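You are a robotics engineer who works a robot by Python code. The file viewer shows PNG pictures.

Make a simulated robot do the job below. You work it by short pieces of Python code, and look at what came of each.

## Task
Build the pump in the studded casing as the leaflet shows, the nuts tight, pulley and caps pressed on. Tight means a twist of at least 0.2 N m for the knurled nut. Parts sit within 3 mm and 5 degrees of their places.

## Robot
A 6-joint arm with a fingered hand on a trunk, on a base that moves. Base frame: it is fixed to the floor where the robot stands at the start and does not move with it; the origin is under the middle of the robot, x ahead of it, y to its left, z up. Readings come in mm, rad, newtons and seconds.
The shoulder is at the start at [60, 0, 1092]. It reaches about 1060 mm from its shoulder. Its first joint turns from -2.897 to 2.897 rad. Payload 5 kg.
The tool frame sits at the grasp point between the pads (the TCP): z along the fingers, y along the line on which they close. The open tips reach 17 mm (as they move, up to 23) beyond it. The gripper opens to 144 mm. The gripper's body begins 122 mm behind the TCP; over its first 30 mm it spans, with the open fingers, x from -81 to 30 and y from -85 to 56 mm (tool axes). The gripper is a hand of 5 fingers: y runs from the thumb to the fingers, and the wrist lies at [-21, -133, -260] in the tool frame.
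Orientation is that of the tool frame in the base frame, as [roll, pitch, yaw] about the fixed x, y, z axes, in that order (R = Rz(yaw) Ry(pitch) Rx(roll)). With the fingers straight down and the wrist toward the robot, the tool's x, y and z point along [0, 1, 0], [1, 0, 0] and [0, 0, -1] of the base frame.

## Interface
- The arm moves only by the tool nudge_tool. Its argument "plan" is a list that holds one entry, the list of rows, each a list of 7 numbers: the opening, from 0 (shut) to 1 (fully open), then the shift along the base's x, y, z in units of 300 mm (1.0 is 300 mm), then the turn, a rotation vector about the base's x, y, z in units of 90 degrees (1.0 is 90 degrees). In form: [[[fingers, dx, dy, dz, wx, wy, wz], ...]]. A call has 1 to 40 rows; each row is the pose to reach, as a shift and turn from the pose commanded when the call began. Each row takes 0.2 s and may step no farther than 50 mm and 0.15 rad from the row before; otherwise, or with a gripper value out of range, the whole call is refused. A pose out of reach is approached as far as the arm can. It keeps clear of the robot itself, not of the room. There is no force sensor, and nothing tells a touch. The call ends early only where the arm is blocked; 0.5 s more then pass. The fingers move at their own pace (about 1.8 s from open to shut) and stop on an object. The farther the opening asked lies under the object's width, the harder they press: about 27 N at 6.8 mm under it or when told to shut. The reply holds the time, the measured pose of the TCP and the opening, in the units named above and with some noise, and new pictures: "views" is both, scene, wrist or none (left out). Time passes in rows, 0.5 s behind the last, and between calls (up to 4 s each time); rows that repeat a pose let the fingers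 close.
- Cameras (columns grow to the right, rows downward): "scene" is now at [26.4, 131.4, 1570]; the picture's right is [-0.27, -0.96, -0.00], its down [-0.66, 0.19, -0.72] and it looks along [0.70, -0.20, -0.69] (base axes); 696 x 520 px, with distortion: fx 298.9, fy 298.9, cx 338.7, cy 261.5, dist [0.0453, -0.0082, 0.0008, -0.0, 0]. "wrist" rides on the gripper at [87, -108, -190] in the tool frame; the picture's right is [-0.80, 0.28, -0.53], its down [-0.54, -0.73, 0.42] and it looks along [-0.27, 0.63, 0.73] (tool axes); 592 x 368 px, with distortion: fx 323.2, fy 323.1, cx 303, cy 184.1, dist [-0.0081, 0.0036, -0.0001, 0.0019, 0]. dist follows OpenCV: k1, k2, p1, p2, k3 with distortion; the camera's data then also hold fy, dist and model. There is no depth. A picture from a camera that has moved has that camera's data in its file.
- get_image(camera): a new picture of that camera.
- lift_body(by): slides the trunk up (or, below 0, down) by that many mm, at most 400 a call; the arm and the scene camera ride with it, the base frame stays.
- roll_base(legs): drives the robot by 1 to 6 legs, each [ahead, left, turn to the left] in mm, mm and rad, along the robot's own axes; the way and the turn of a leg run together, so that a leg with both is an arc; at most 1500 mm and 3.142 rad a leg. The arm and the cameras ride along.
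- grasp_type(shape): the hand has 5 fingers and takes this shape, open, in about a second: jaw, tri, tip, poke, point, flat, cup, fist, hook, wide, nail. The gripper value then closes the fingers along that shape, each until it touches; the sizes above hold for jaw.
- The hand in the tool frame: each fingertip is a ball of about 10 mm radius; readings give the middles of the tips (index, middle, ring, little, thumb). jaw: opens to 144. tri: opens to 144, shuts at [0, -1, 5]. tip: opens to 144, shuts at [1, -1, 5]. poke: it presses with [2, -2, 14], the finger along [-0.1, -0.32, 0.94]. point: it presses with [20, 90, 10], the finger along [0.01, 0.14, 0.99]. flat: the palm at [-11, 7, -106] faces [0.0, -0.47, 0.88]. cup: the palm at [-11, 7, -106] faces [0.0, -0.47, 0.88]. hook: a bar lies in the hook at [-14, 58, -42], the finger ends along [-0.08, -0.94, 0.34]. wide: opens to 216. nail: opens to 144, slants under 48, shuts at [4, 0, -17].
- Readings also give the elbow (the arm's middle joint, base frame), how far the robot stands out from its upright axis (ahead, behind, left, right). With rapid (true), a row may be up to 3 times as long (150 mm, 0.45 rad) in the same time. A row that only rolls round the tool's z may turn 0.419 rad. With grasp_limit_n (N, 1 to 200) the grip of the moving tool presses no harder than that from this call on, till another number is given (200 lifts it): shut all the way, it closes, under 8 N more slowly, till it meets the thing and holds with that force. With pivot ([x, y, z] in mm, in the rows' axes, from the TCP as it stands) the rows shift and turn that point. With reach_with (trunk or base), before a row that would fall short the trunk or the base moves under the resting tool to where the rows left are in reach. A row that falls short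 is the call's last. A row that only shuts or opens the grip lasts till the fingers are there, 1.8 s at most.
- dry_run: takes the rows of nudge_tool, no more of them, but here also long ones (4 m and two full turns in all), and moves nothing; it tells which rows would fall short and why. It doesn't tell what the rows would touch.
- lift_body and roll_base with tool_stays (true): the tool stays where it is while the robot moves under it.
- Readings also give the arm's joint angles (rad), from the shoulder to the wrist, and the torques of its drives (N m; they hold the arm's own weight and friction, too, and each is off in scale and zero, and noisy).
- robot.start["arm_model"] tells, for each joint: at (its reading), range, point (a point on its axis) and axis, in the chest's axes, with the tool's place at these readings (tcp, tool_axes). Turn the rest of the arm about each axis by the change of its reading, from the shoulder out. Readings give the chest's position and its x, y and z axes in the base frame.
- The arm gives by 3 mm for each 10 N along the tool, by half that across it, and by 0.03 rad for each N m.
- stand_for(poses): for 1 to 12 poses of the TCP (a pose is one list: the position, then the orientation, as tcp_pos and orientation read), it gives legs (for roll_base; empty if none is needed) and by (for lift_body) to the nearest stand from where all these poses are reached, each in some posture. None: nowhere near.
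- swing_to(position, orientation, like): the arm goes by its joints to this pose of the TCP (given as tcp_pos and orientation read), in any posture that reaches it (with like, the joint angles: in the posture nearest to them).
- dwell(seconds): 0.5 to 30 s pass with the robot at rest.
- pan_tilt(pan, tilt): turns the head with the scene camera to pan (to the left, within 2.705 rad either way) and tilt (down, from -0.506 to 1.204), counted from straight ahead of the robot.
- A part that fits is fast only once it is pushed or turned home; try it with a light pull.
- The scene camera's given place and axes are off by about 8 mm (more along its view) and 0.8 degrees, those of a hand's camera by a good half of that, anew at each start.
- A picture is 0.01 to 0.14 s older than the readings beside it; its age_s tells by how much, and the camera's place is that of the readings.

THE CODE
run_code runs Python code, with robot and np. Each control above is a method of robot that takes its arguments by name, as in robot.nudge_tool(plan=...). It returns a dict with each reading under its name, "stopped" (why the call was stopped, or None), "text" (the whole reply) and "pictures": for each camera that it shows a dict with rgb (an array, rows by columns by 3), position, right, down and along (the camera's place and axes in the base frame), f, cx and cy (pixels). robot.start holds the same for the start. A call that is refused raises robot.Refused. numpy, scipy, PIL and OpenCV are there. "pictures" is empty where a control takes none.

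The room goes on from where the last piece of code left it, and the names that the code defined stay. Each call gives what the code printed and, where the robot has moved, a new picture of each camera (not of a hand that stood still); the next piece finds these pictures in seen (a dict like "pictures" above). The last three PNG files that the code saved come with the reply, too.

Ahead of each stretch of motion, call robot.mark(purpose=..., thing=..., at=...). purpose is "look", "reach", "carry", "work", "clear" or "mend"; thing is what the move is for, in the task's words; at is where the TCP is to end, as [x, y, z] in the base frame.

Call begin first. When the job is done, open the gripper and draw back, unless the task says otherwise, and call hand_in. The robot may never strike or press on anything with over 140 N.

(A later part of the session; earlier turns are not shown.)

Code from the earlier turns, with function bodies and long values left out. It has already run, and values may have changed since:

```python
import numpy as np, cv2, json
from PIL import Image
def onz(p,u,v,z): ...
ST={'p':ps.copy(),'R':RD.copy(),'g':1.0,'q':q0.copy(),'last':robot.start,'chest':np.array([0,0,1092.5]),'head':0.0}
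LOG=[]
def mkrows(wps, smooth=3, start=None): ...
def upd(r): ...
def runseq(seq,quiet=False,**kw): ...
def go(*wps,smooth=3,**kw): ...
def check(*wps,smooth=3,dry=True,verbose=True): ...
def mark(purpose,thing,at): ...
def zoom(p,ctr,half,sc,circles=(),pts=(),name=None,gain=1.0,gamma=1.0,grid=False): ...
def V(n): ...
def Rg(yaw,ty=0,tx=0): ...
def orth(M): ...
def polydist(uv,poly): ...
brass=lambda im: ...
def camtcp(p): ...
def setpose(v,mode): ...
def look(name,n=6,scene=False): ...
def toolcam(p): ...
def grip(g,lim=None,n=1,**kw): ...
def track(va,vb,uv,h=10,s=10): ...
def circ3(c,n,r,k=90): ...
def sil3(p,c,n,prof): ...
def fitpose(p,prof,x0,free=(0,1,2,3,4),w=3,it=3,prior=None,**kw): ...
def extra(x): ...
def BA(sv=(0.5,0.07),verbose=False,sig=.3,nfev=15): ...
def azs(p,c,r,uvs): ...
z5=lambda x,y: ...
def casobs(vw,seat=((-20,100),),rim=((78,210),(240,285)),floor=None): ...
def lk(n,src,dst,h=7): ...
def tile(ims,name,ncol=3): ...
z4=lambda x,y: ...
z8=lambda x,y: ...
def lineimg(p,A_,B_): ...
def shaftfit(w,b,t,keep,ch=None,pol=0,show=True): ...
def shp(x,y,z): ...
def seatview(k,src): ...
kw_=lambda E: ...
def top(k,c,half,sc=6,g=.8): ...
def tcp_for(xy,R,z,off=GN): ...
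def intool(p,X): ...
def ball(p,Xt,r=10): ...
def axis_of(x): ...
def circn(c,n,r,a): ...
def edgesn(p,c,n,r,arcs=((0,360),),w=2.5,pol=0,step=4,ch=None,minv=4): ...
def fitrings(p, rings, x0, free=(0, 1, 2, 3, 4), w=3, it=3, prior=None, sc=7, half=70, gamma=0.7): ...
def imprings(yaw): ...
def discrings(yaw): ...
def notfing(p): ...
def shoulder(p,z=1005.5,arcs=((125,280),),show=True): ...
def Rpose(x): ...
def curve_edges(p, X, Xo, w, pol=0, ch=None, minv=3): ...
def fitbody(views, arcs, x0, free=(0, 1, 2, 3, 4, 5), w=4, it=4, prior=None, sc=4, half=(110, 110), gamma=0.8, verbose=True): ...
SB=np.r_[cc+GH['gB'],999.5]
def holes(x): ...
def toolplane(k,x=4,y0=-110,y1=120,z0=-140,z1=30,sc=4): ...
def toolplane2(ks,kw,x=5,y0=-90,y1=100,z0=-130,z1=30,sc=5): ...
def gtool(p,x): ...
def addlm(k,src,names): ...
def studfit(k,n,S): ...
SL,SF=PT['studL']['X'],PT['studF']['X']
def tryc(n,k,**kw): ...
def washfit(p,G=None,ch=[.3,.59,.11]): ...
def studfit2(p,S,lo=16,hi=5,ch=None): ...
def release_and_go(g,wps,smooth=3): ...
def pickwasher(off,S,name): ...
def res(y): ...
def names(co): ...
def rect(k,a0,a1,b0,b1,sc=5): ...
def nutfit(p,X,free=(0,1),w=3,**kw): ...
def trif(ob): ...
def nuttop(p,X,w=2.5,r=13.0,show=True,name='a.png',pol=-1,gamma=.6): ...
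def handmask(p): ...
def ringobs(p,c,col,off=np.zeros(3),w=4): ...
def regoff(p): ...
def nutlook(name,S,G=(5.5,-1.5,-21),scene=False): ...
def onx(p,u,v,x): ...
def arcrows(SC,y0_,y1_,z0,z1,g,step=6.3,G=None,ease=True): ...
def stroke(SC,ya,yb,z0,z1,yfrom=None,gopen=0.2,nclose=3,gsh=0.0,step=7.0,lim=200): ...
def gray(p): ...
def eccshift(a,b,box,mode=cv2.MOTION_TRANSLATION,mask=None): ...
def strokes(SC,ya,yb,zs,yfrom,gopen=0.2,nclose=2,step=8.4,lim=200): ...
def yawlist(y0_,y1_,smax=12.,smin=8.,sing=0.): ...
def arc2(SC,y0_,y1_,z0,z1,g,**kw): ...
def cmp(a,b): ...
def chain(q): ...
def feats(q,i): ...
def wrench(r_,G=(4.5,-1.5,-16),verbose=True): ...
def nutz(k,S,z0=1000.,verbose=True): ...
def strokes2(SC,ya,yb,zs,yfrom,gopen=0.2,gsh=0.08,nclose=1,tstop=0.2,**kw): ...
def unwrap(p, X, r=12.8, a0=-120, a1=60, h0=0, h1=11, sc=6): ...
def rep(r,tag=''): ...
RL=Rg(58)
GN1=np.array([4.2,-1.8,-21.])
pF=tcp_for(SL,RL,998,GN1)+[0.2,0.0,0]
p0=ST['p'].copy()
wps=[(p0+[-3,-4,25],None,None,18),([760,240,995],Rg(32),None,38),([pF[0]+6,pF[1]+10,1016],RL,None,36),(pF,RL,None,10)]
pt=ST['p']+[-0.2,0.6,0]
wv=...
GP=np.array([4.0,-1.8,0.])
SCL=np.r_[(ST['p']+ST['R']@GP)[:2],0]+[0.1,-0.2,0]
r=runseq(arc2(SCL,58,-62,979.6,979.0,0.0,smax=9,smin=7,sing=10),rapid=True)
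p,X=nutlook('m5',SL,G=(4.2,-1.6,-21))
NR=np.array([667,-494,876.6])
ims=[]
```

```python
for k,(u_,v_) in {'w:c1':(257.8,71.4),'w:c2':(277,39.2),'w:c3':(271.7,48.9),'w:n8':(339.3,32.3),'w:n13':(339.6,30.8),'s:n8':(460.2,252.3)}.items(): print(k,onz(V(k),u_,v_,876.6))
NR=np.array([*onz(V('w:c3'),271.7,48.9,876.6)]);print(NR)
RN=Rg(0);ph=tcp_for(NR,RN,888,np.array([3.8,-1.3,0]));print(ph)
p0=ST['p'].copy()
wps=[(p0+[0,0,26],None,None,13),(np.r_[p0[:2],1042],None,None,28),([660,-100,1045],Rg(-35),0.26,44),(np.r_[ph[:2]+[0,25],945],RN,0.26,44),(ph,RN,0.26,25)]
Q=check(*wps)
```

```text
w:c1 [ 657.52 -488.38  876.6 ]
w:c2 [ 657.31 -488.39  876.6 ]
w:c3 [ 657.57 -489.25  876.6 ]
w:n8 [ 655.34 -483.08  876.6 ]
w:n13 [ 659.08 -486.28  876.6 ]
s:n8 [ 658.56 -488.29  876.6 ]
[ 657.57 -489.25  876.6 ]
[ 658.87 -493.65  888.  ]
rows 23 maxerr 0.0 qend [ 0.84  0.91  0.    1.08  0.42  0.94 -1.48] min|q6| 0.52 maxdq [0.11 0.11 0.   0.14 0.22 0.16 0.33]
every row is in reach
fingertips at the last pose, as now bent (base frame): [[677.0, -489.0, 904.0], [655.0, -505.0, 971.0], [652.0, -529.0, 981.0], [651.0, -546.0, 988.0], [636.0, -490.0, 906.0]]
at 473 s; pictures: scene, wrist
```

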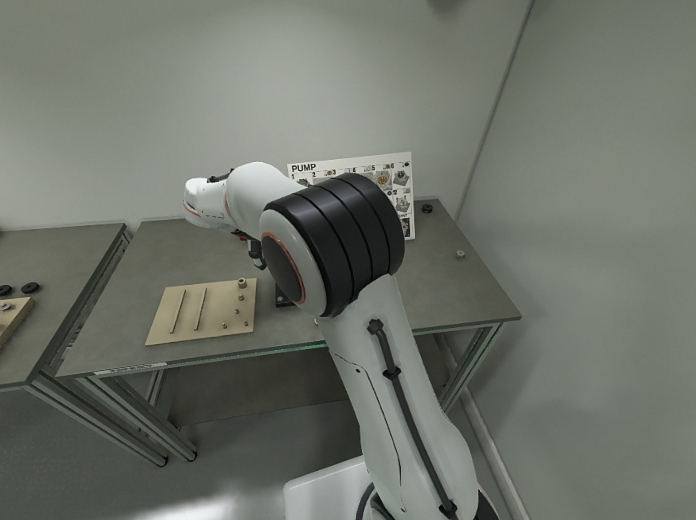

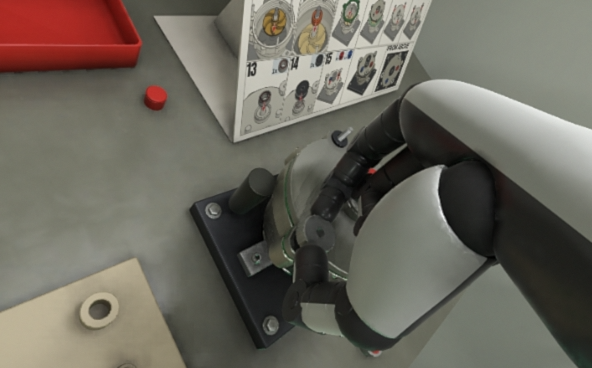

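```python
NR=np.array([657.5,-488.7,876.6]);ph=tcp_for(NR,RN,888,np.array([3.8,-1.3,0]));wps[-1]=(ph,RN,0.26,25)
mark('clear','knurled nut',[p0[0],p0[1],1042])
seq=[(ST['p'],ST['R'],0.22)]+mkrows(wps,2,start=(ST['p'],ST['R'],0.22))
r=runseq(seq[:4],grasp_limit_n=200)
mark('reach','knurled nut',[ph[0],ph[1],856.5])
r=runseq(seq[4:])
p=look('k1',scene=True);X=nuttop(p,NR)
```

```text
t 475.2 stop None tcp [ 670.7  118.3 1013. ] err [ 0.91  1.65 -1.25] rerr [0.1  0.12 0.19] gap 32.2 q [-0.4   0.42  0.    1.55 -1.1   1.42  1.34] tq [  0.28 -24.31   0.37 -13.13  -2.61  -0.92   0.07]
t 480.1 stop None tcp [ 658.2 -492.5  888.2] err [-0.6  0.6  0.2] rerr [-0.23  0.03 -0.16] gap 35.4 q [ 0.83  0.9   0.    1.09  0.42  0.93 -1.47] tq [ -0.03 -32.9    0.16 -13.66   1.67  -0.42   0.  ]
k1 given-cmd [1.07 0.21 0.87] meas-cmd [-0.6  0.6  0.2] tips [[3.3, 28.4, -16.5], [3.2, -28.8, -18.6]]
nut [ 657.65 -487.54  876.6 ] tool [ 5.25 -1.22 11.74] 66 0.19
at 480 s; pictures: scene, wrist, a.png
```

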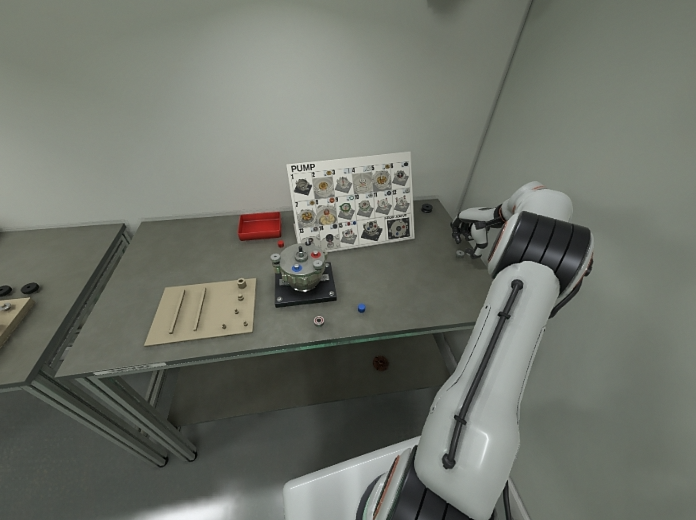

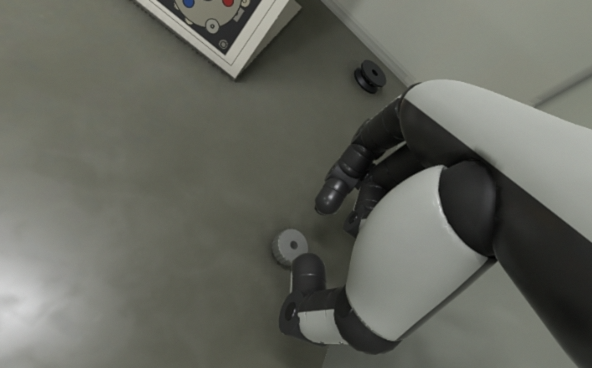

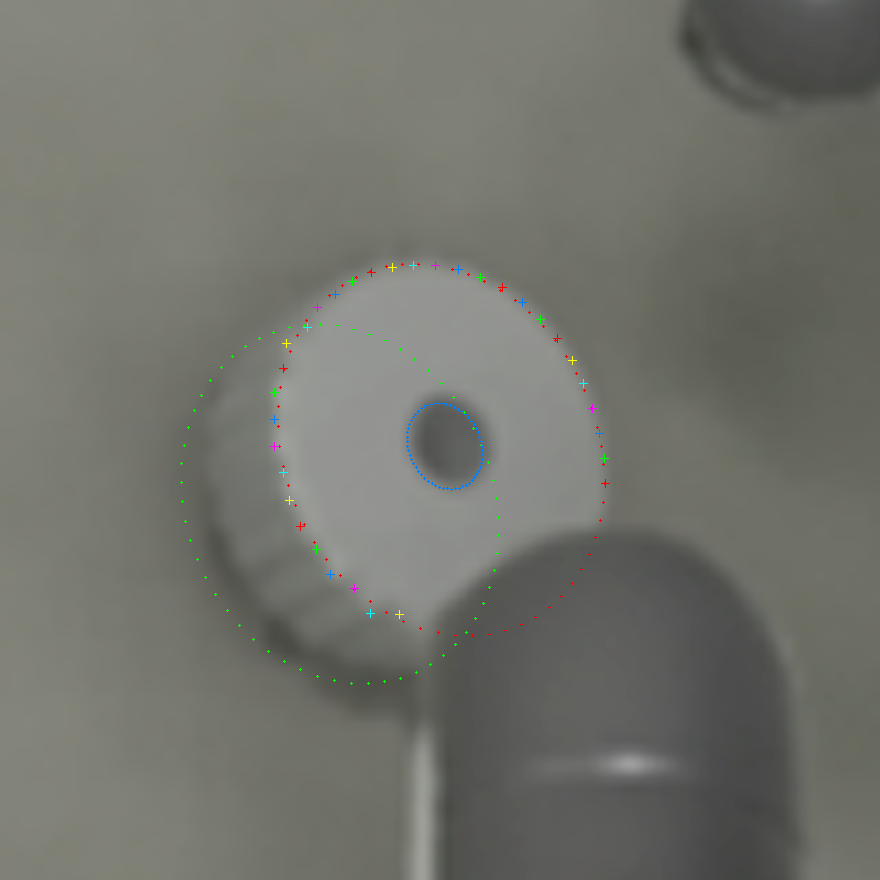

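```python
pg=np.r_[ph[:2]+RN[:2,:2]@np.array([1.0,0.2]),856.5]
r=go((pg+[0,0,6],None,None,13),(pg,None,0.25,4),smooth=1)
r=runseq([(pg,ST['R'],0.0)]*5,grasp_limit_n=14); print(r['fingertips'])
mark('carry','knurled nut',[SB[0],SB[1],981])
r=go((pg+[0,0,6],None,None,3),(pg+[0,0,22],None,None,8),smooth=1); print(r['fingertips'])
p=look('k2');X=nuttop(p,p['tp']+p['tR']@np.array([4.2,-1.6,-21.]),pol=0)
RB=Rg(100);pF=tcp_for(SB,RB,998,GN1)+[0.2,0.2,0];print(pF)
p0=ST['p'].copy()
wps=[(p0+[0,4,25],None,None,18),([665,-380,1000],Rg(25),None,40),([690,-90,1035],Rg(85),None,42),([pF[0]-3,pF[1]-12,1022],RB,None,36),(pF,RB,None,12)]
Q=check(*wps)
```

```text
t 481.2 stop None tcp [ 658.6 -493.1  855.6] err [-0.4 -1.  -0.9] rerr [-0.11  0.15 -0.16] gap 35.4 q [ 0.83  0.94  0.    1.11  0.47  0.88 -1.5 ] tq [  0.52 -33.84   0.   -13.36   1.79  -0.31  -0.02]
t 483.1 stop None tcp [ 659.7 -493.2  856.4] err [ 0.7 -1.1 -0.1] rerr [-0.23  0.03 -0.16] gap 18.8 q [ 0.83  0.93  0.    1.11  0.47  0.88 -1.5 ] tq [  0.29 -33.38   0.33 -13.84   1.75  -0.21   0.05]
[[3.8, 18.4, -16.1], [-11.2, -5.4, -82.2], [-34.7, -7.5, -92.0], [-52.0, -8.5, -98.6], [2.5, -23.2, -17.7]]
t 484.4 stop None tcp [ 658.9 -493.   878.7] err [-0.1 -0.9  0.2] rerr [-0.23  0.15 -0.16] gap 18.8 q [ 0.83  0.91  0.    1.1   0.44  0.91 -1.48] tq [  0.14 -32.98   0.22 -14.11   1.75  -0.17   0.01]
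[[3.8, 18.4, -16.1], [-12.4, -3.1, -83.6], [-36.1, -7.1, -93.0], [-52.0, -7.8, -99.8], [2.5, -23.2, -17.7]]
k2 given-cmd [-0.04 -0.19  0.38] meas-cmd [-0.1 -0.9  0.2] tips [[3.8, 18.4, -16.1], [2.5, -23.2, -17.7]]
nut [ 656.98 -487.57  899.7 ] tool [  4.95  -2.01 -21.  ] 44 0.24
[729.65  21.01 998.  ]
rows 22 maxerr 0.0 qend [ 0.15  0.94  0.    0.75 -0.08  2.05 -2.59] min|q6| 0.92 maxdq [0.06 0.06 0.   0.1  0.05 0.1  0.1 ]
every row is in reach
fingertips at the last pose, as now bent (base frame): [[722.0, 38.0, 1014.0], [742.0, 20.0, 1081.0], [766.0, 21.0, 1091.0], [782.0, 23.0, 1098.0], [730.0, -2.0, 1016.0]]
at 484 s; pictures: scene, wrist, a.png
```

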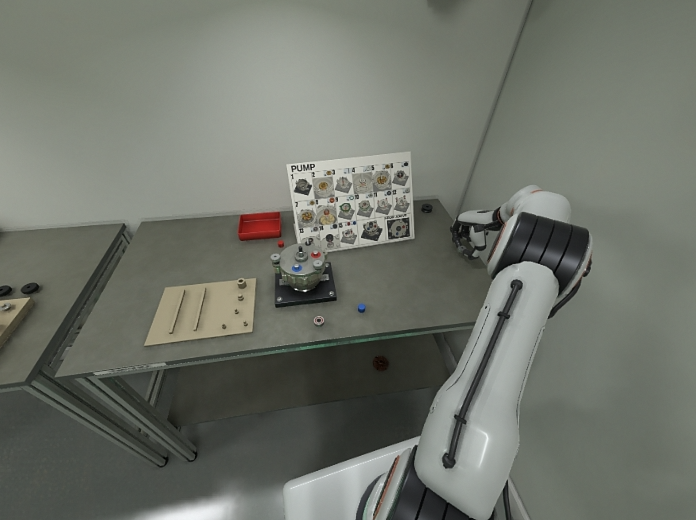

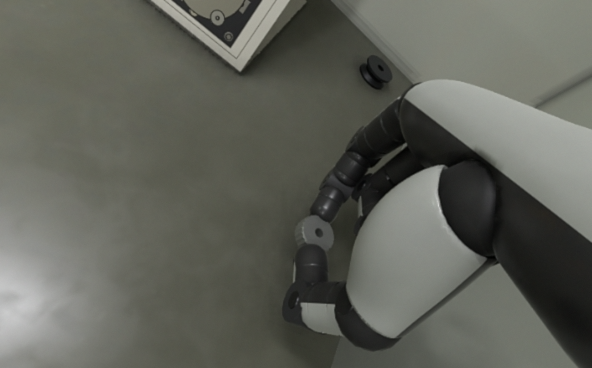

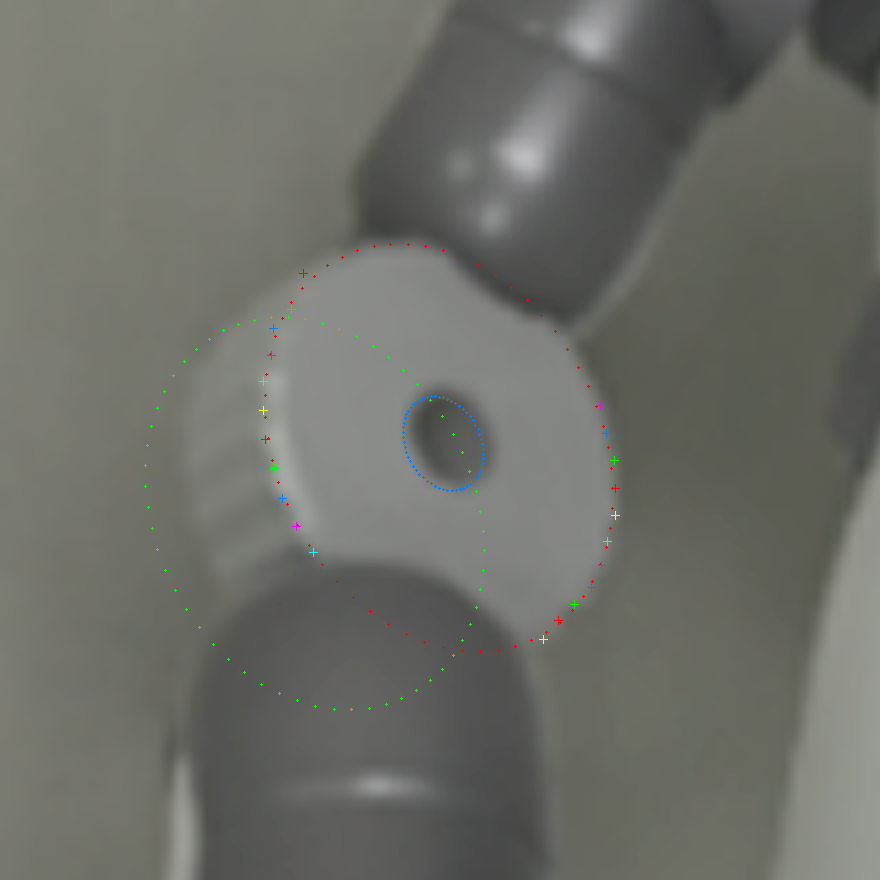

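```python
r=go(*wps);print(r['fingertips'])
p=look('k3',scene=False);X=nuttop(p,p['tp']+p['tR']@GN1,pol=0);o=regoff(p);print(o,X-o-SB)
zoom(p,SB-[0,0,5],32,14,circles=[(SB-[0,0,15.7]+o,3),(SB-[0,0,8]+o,3),(SB-[0,0,15.7]+o,9),(SB-[0,0,18.7]+o,9)],gamma=.7,name='b.png')
```

```text
t 489.7 stop None tcp [730.3  19.9 998.4] err [ 0.65 -1.11  0.4 ] rerr [-0.05  0.11 -0.11] gap 18.8 q [ 0.15  0.94  0.    0.76 -0.08  2.05 -2.59] tq [  0.33 -32.25   0.35 -12.68   2.58   2.55  -0.01]
[[3.8, 18.4, -16.1], [-12.4, -3.1, -83.6], [-36.1, -7.1, -93.0], [-52.0, -7.8, -99.8], [2.5, -23.2, -17.7]]
k3 given-cmd [ 0.84 -0.45  0.37] meas-cmd [ 0.65 -1.11  0.4 ] tips [[3.8, 18.4, -16.1], [2.5, -23.2, -17.7]]
nut [ 725.48   17.91 1019.3 ] tool [  5.12  -1.6  -21.  ] 39 0.22
[-0.18  0.08  0.  ] [ 0.03 -1.07 19.8 ]
at 490 s; pictures: scene, wrist, a.png, b.png
```

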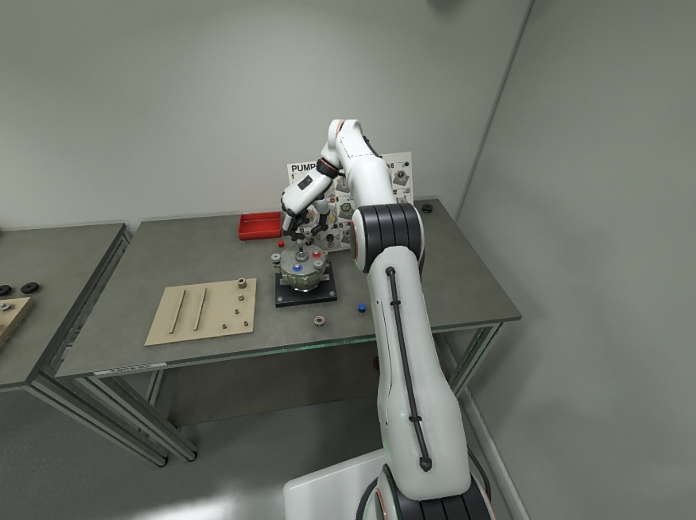

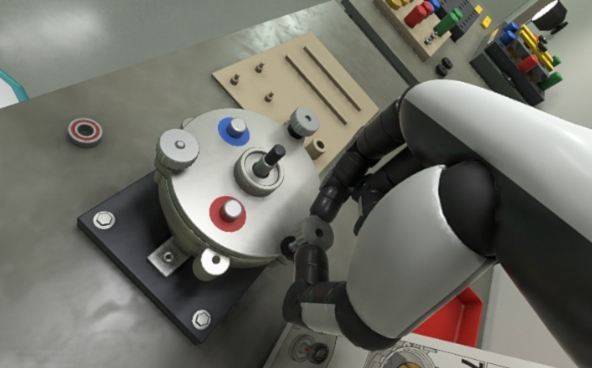

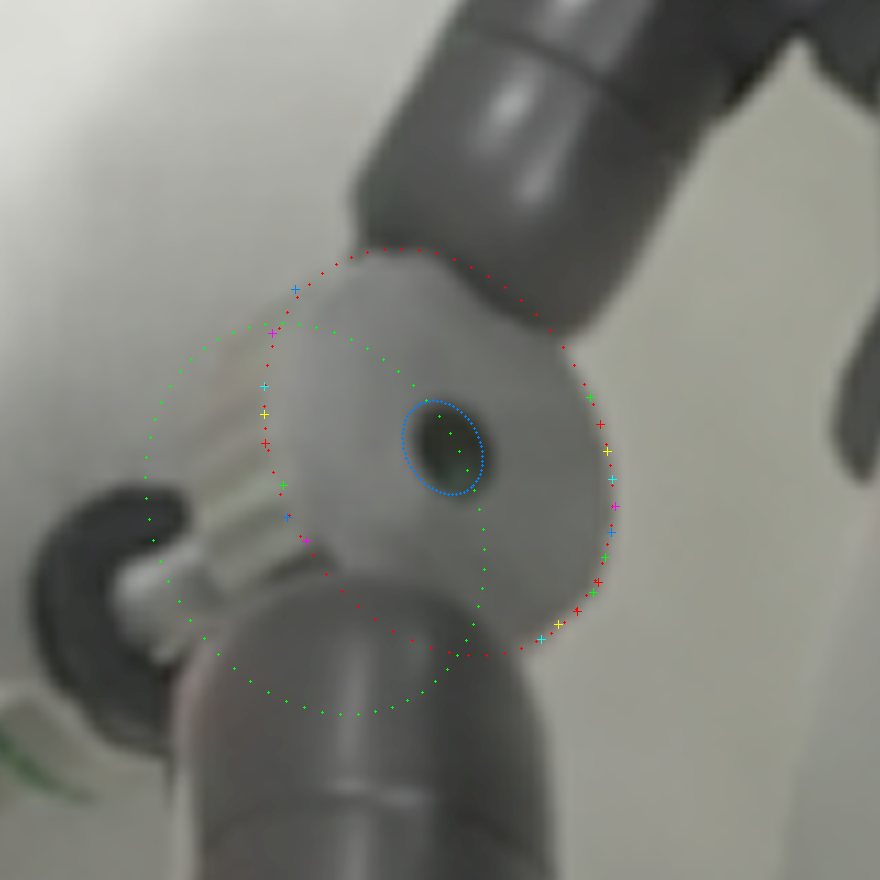

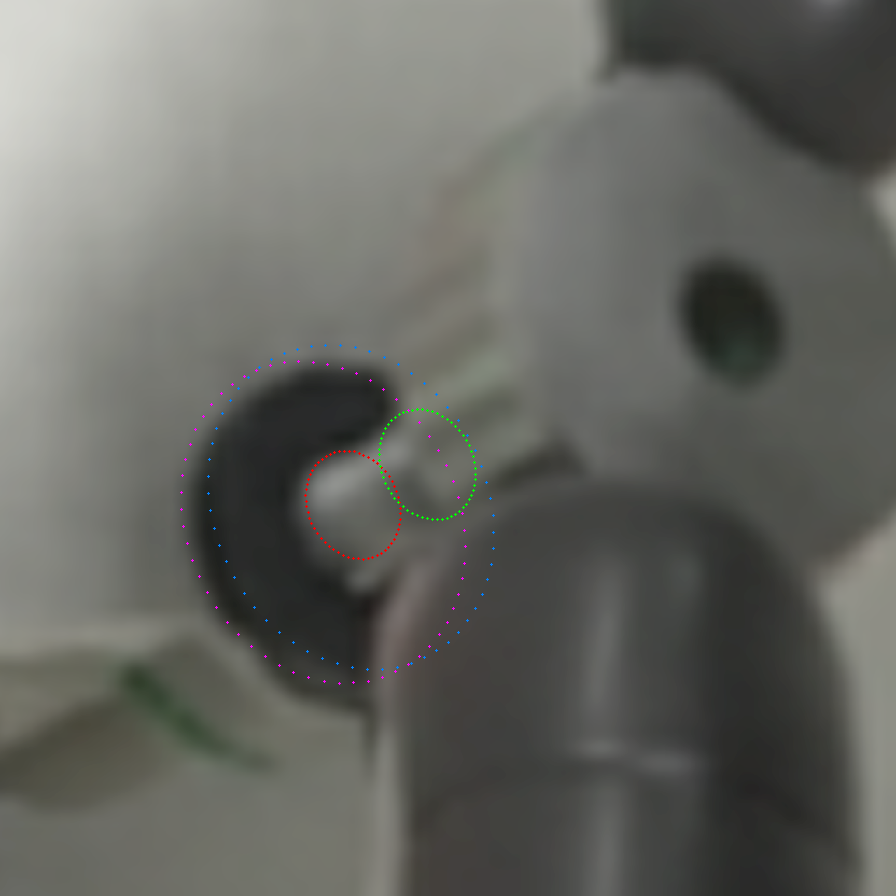

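```python
pt=ST['p']+[0.0,0.7,0]
r=go((np.r_[pt[:2],994],None,None,2.5),(np.r_[pt[:2],989.5],None,None,1.5),smooth=1);wv=wrench(r)
if wv[2]<2.5:
    r=go((np.r_[pt[:2],980],None,None,2.4),smooth=1);wv=wrench(r)
print(r['fingertips'])
p,X=nutlook('k4',SB,G=(5,-1.6,-21))
```

```text
t 491.0 stop None tcp [730.7  21.6 989. ] err [ 1.05 -0.11 -0.5 ] rerr [-0.07  0.22 -0.11] gap 18.8 q [ 0.15  0.94  0.    0.77 -0.06  2.02 -2.58] tq [ -0.53 -32.06   0.35 -12.26   2.81   2.55   0.03]
t 491.0 hand exerts F(tool) [0.5 1.7 2.6] Tz 0.03 +-0.07 res [ 1.   0.   1.2  1.2  0.1 -0.2]
[[3.8, 18.4, -16.1], [-12.4, -3.1, -83.6], [-36.0, -6.0, -93.3], [-51.7, -7.9, -100.2], [4.7, -23.0, -17.6]]
k4 given-cmd [ 0.84  0.53 -0.67] meas-cmd [ 1.05 -0.11 -0.5 ] tips [[3.8, 18.4, -16.1], [4.7, -23.0, -17.6]]
nut [ 725.59   19.2  1010.09] tool [  5.24  -1.77 -21.  ] 43 0.24
off [-0.1  -0.09  0.  ] nut-stud [ 0.07  0.39 10.59]
at 491 s; pictures: scene, wrist, b.png
```

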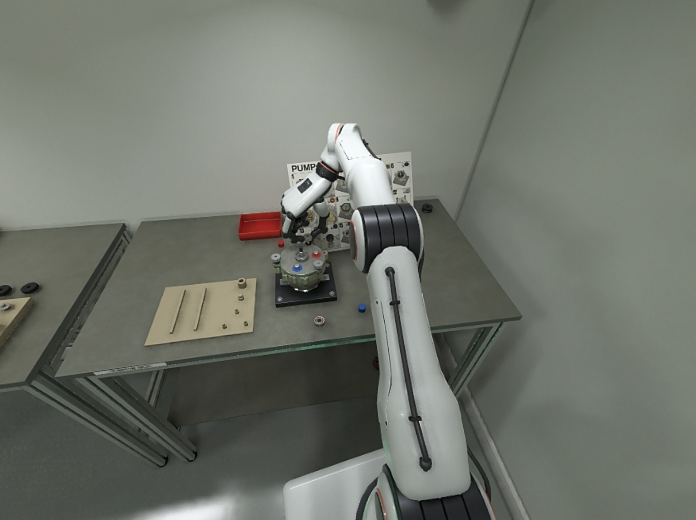

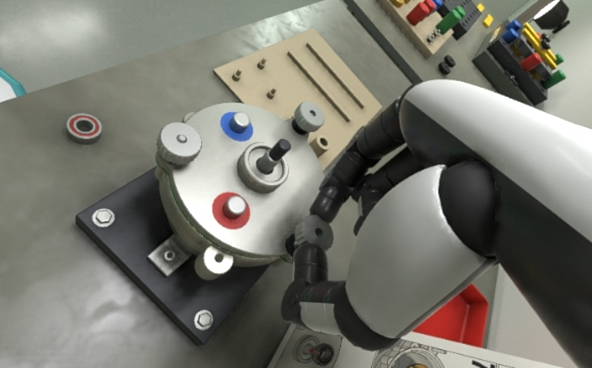

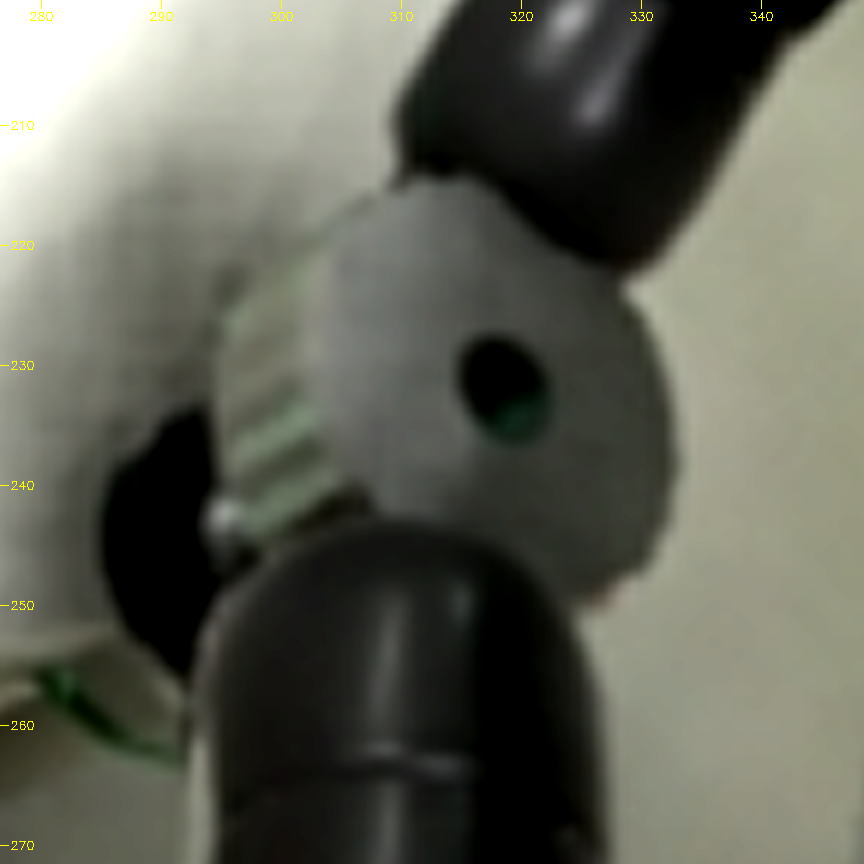

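```python
pt=ST['p']+[0.0,-0.3,0]
r=go((np.r_[pt[:2],980],None,None,2.4),smooth=1);wv=wrench(r)
p,X=nutlook('k5',SB,G=(5,-1.6,-21))
zoom(V('w:th2'),(380,230),(140,135),4,gamma=.6,grid=True,name='a.png')
```

```text
t 492.2 stop None tcp [728.6  21.9 981.3] err [-1.05  0.49  1.3 ] rerr [ 0.07  0.13 -0.11] gap 19.1 q [ 0.15  0.94  0.    0.79 -0.05  2.   -2.58] tq [ -0.6  -30.62   0.4  -11.59   2.36   3.27   0.09]
t 492.2 hand exerts F(tool) [4.8 2.  2.7] Tz -0.13 +-0.07 res [ 0.7  1.   0.1  0.7  0.4 -0.2]
k5 given-cmd [0.25 0.33 1.75] meas-cmd [-1.05  0.49  1.3 ] tips [[3.8, 18.4, -16.1], [4.7, -23.0, -17.6]]
nut [ 725.02   19.16 1002.13] tool [  4.65  -1.78 -21.  ] 37 0.22
off [-0.95  0.66  0.  ] nut-stud [ 0.34 -0.4   2.63]
at 492 s; pictures: scene, wrist, b.png, a.png
```

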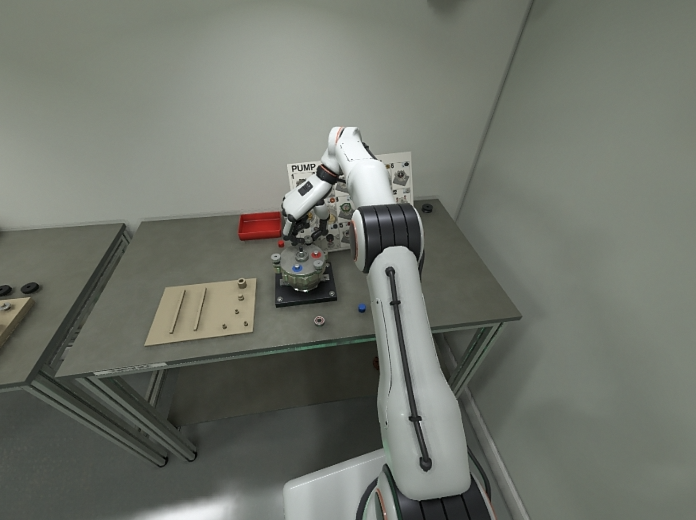

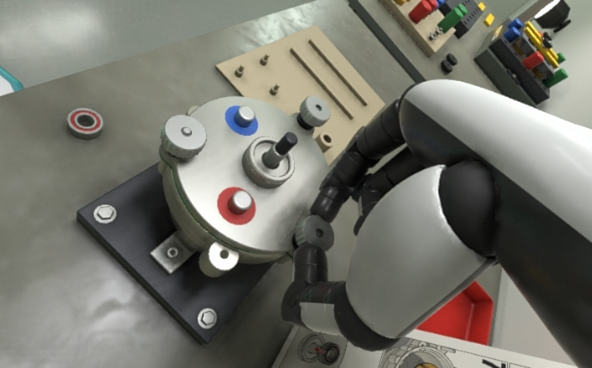

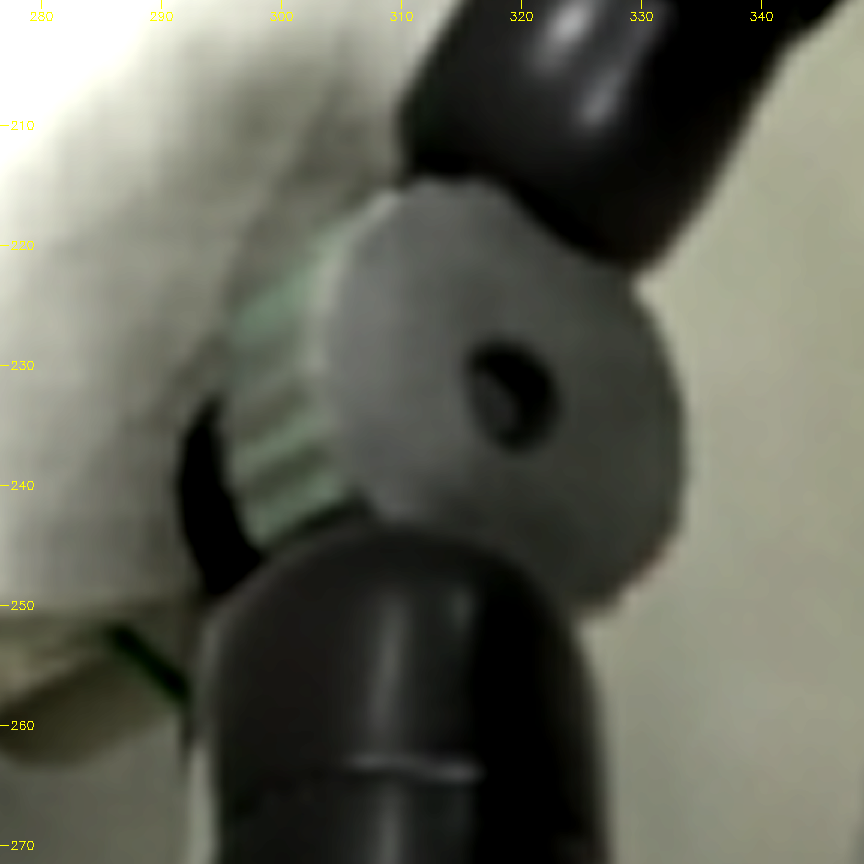

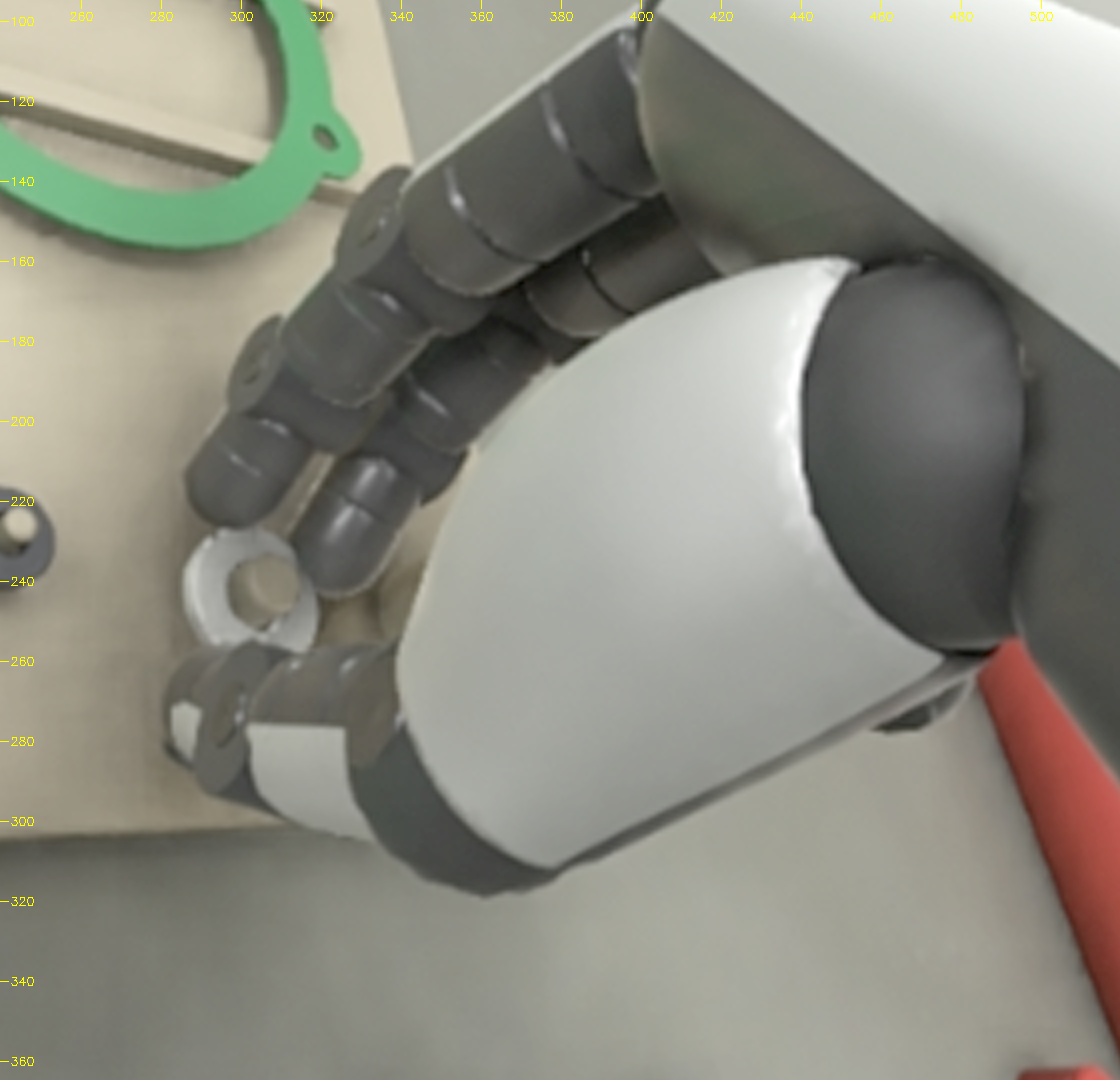

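```python
GP=np.array([4.3,-1.8,0.])
SCB=np.r_[SB[:2]+[0.3,-0.1],0];print(SCB,ST['p']+ST['R']@GP)
mark('work','knurled nut',[SCB[0],SCB[1],979])
r=runseq(arc2(SCB,100,26,979.6,979.2,0.0,smax=9,smin=7,sing=0),rapid=True);rep(r)
p,X=nutlook('k6',SB,G=(4.2,-1.6,-21))
w_=V('w:th2');print(w_['tips'])
for nm,(u_,v_,x_) in dict(itip=(299,214,12.3),iDIP=(316,194,12.5),iPIP=(343,157,12.5),iPIPout=(326,150,20),iDIPout=(300,185,20),mtip=(324,232,-12),mDIP=(342,208,-12),mPIP=(367,175,-12),ttip=(295,272,0),tIP=(306,277,0),tIPout=(296,293,0),tMCP=(358,287,0)).items(): print(nm,onx(w_,u_,v_,x_).round())
```

```text
[725.93  18.8    0.  ] [725.73  18.89 980.  ]
t 494.5 stop None tcp [729.2  15.6 980.3] err [-0.23 -0.13  1.1 ] rerr [ 0.42 -0.09 -0.15] gap 19.6 q [ 0.11  0.42  0.    1.64  0.44  0.7  -1.18] tq [  0.28 -24.44   0.43 -12.96   0.93  -1.05   0.01]
 F [ 0.  -0.5  1.7] Tz 0.04 corr 0.04 tq7 0.01 gap 19.6 dx -0.9 [[3.8, 18.4, -16.1], [4.7, -23.0, -17.6]]
k6 given-cmd [ 0.34 -1.08  0.83] meas-cmd [-0.23 -0.13  1.1 ] tips [[3.8, 18.4, -16.1], [4.7, -23.0, -17.6]]
nut [ 726.06   18.81 1000.97] tool [  4.69  -1.45 -21.  ] 41 0.24
off [-0.32  0.05  0.  ] nut-stud [ 0.75 -0.14  1.47]
[[ 12.3  19.9   5.8]
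 [-12.1  19.6   5.9]
 [-34.8  -9.8 -78.9]
 [-52.2 -12.1 -87.8]
 [ -0.3 -22.6   4.5]]
itip [12. 21.  5.]
iDIP [ 12.  31. -14.]
iPIP [ 12.  55. -39.]
iPIPout [ 20.  69. -21.]
iDIPout [20. 46.  5.]
mtip [-12.  18.   3.]
mDIP [-12.  34. -14.]
mPIP [-12.  56. -38.]
ttip [  0. -23.   5.]
tIP [  0. -31. -14.]
tIPout [  0. -41.  -7.]
tMCP [  0. -49. -69.]
at 494 s; pictures: scene, wrist, b.png
```

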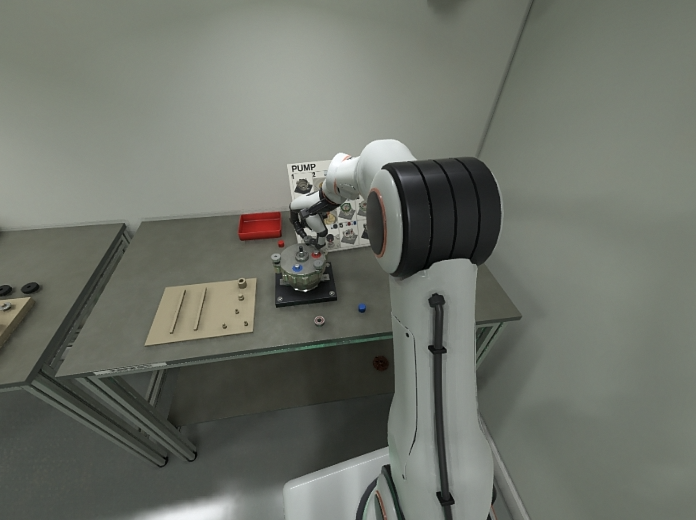

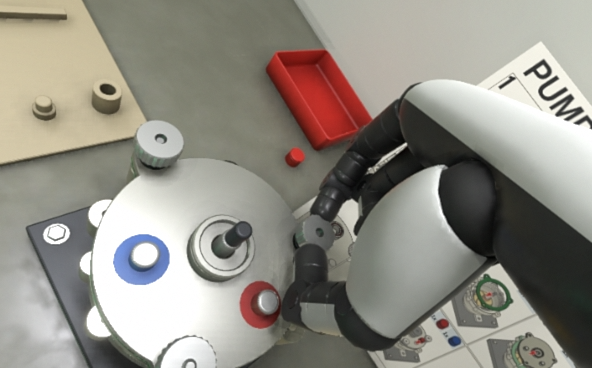

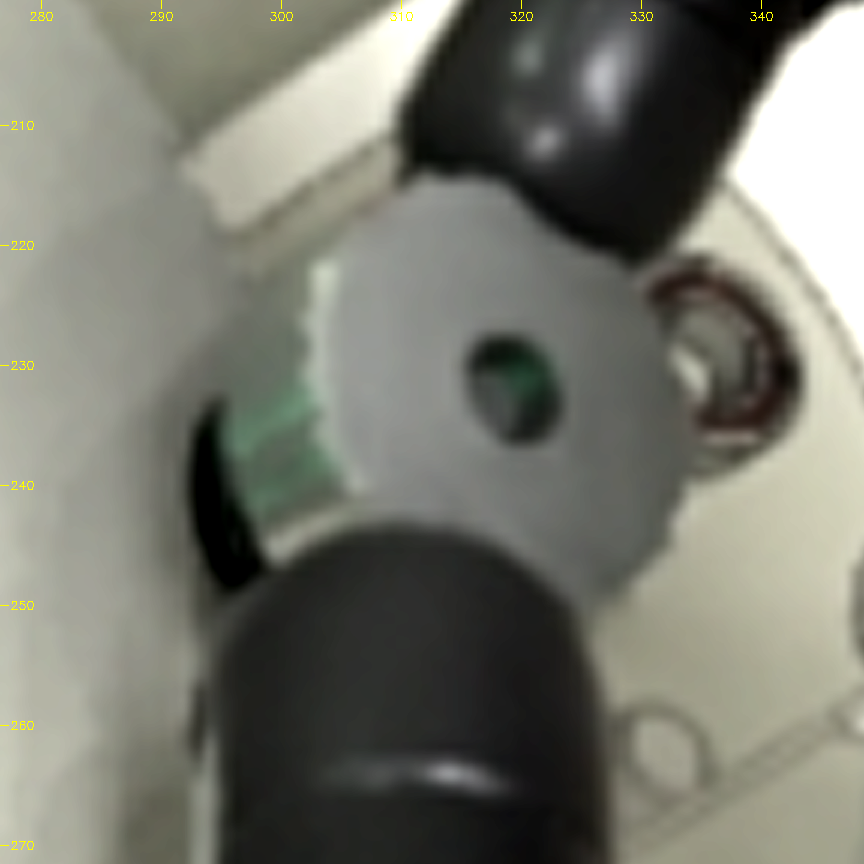

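```python
p0=ST['p'].copy()
mark('clear','knurled nut',[SB[0],SB[1],1036])
r=release_and_go(0.22,[(p0+[0,0,22],None,None,12),(np.r_[SCB[:2],1036],Rg(55),None,20)],smooth=2)
r=robot.grasp_type(shape='tri');upd(r);LOG.append(r);ST['g']=1.0;print(r['fingertips'],r['tcp_pos'])
mark('reach','knurled nut',[SB[0],SB[1],998])
wps=[(np.r_[SCB[:2],1024],Rg(108),0.22,20,0.118),(np.r_[SCB[:2],1021],None,0.21,20)]
r=go(*wps,smooth=1);print(r['fingertips'])
p=look('t1');X=nutz('t1',SB,1002.2);print(intool(p,X),regoff(p))
zoom(p,(320,240),60,8,circles=[(X,13)],gamma=.7,name='a.png')
```

```text
t 497.4 stop None tcp [ 725.    20.3 1035.5] err [-0.93  1.5  -0.5 ] rerr [-0.14 -0.46  0.25] gap 32.6 q [ 0.17  0.52  0.    1.35  0.32  1.25 -1.75] tq [  0.55 -26.79   0.11 -13.76   2.31   0.55   0.03]
[[12.3, 75.1, 6.9], [-14.1, 73.1, 4.7], [-34.6, -9.5, -78.5], [-51.5, -11.5, -88.7], [0.6, -81.2, 3.3]] [725.0, 20.4, 1035.0]
t 500.7 stop None tcp [ 725.5   19.8 1022.1] err [-0.43  1.    1.1 ] rerr [-0.    0.12  0.31] gap 28.5 q [ 0.14  1.02  0.    0.54 -0.27  2.33 -2.8 ] tq [  0.1  -32.2    0.15 -11.61   2.3    2.58   0.04]
[[11.7, 24.1, 5.8], [-12.4, 25.0, 5.8], [-34.6, -9.5, -78.5], [-51.5, -11.5, -88.7], [-0.3, -26.2, 4.9]]
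t1 given-cmd [0.22 1.1  1.41] meas-cmd [-0.43  1.    1.1 ] tips [[11.7, 24.1, 5.8], [-0.3, -26.2, 4.9]]
t1 [1002.53   12.42    0.6    -0.01] 59 0.12 tcpz 1021.9
[ 0.35  0.05 19.4 ] [-0.82  0.62  0.  ]
at 501 s; pictures: scene, wrist, a.png
```

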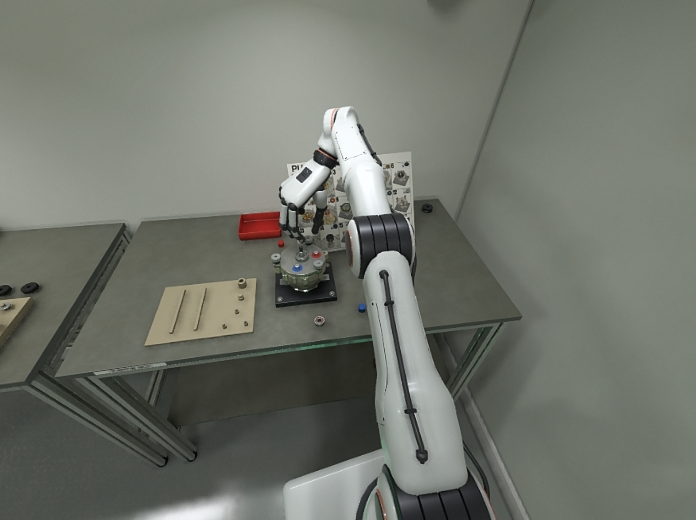

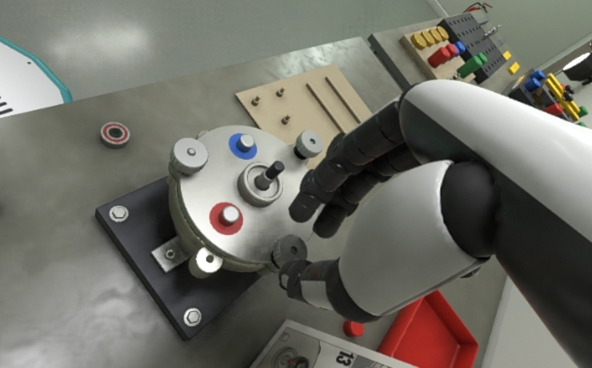

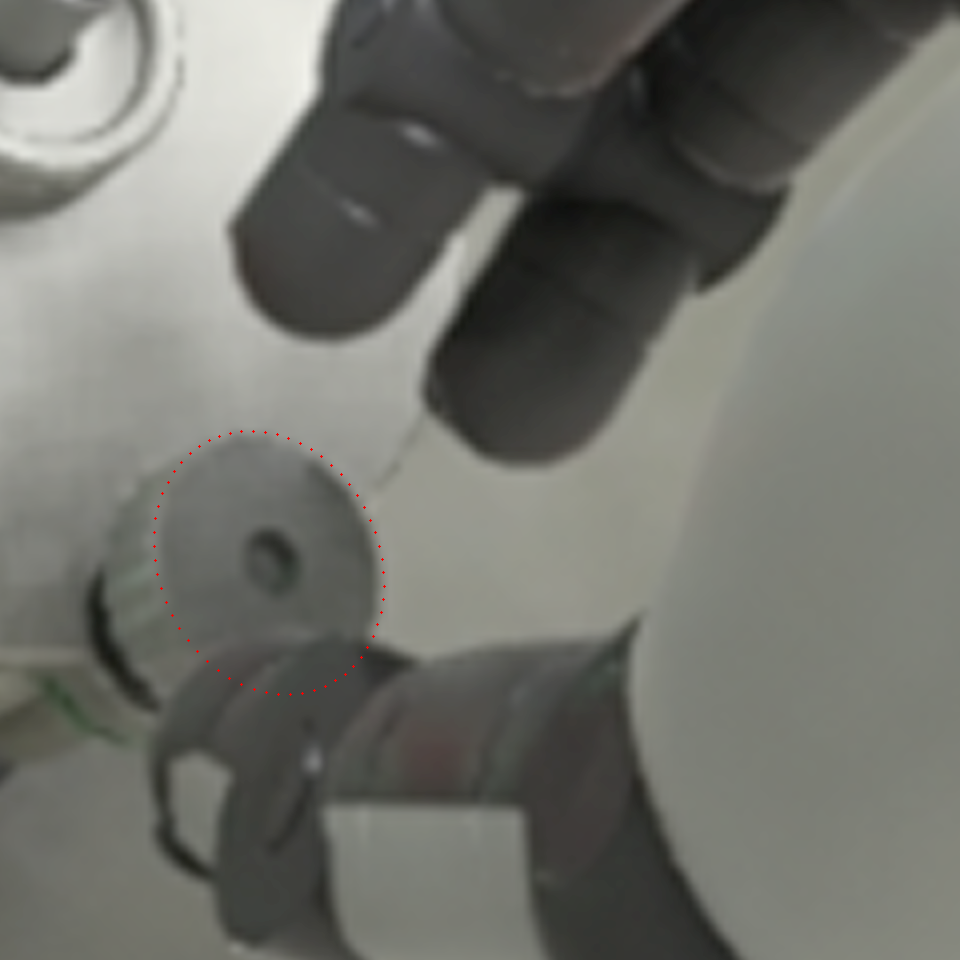

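```python
GP=np.array([0.,0.,0.]);SCB=np.r_[SB[:2]+[0.4,-0.3],0]
r=go((np.r_[SCB[:2],1003],None,0.2,10),(np.r_[SCB[:2],997.5],None,0.2,6),smooth=1);rep(r)
mark('work','knurled nut',[SCB[0],SCB[1],997])
seq=[(ST['p'],ST['R'],0.085)]+arc2(SCB,108,-5,997.5,997.3,0.085,smax=11)
r=runseq(seq,rapid=True,grasp_limit_n=200);rep(r);print(r['fingertips'])
p=look('t2')
zoom(p,(320,240),60,8,gamma=.7,name='a.png')
```

```text
t 501.8 stop None tcp [725.6  18.9 996.1] err [-0.43  0.3  -1.4 ] rerr [-0.02  0.17  0.14] gap 27.4 q [ 0.14  1.01  0.    0.62 -0.21  2.24 -2.78] tq [  0.01 -32.31   0.25 -11.96   2.38   2.57   0.02]
 F [0.8 1.1 4. ] Tz 0.04 corr 0.06 tq7 0.02 gap 27.4 dx 13.1 [[12.7, 25.4, 6.1], [-0.4, -26.7, 4.6]]
t 505.2 stop None tcp [723.   20.1 995.9] err [-3.03  1.5  -1.4 ] rerr [ 0.14  0.25 -0.09] gap 17.5 q [-0.02  0.32  0.    1.74 -0.28  0.52  0.09] tq [  1.02 -24.54   0.11 -15.76  -0.6   -4.14   0.  ]
 F [-0.8  6.   1.5] Tz -0.10 corr -0.12 tq7 0.0 gap 17.5 dx 12.3 [[11.5, 17.4, 5.0], [-0.8, -19.2, 3.9]]
[[11.5, 17.4, 5.0], [-13.4, 18.3, 4.1], [-34.8, -5.2, -92.8], [-51.8, -8.3, -99.5], [-0.8, -19.2, 3.9]]
t2 given-cmd [-1.5   0.26 -0.65] meas-cmd [-3.03  1.5  -1.4 ] tips [[11.5, 17.4, 5.0], [-0.8, -19.2, 3.9]]
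at 505 s; pictures: scene, wrist, a.png
```

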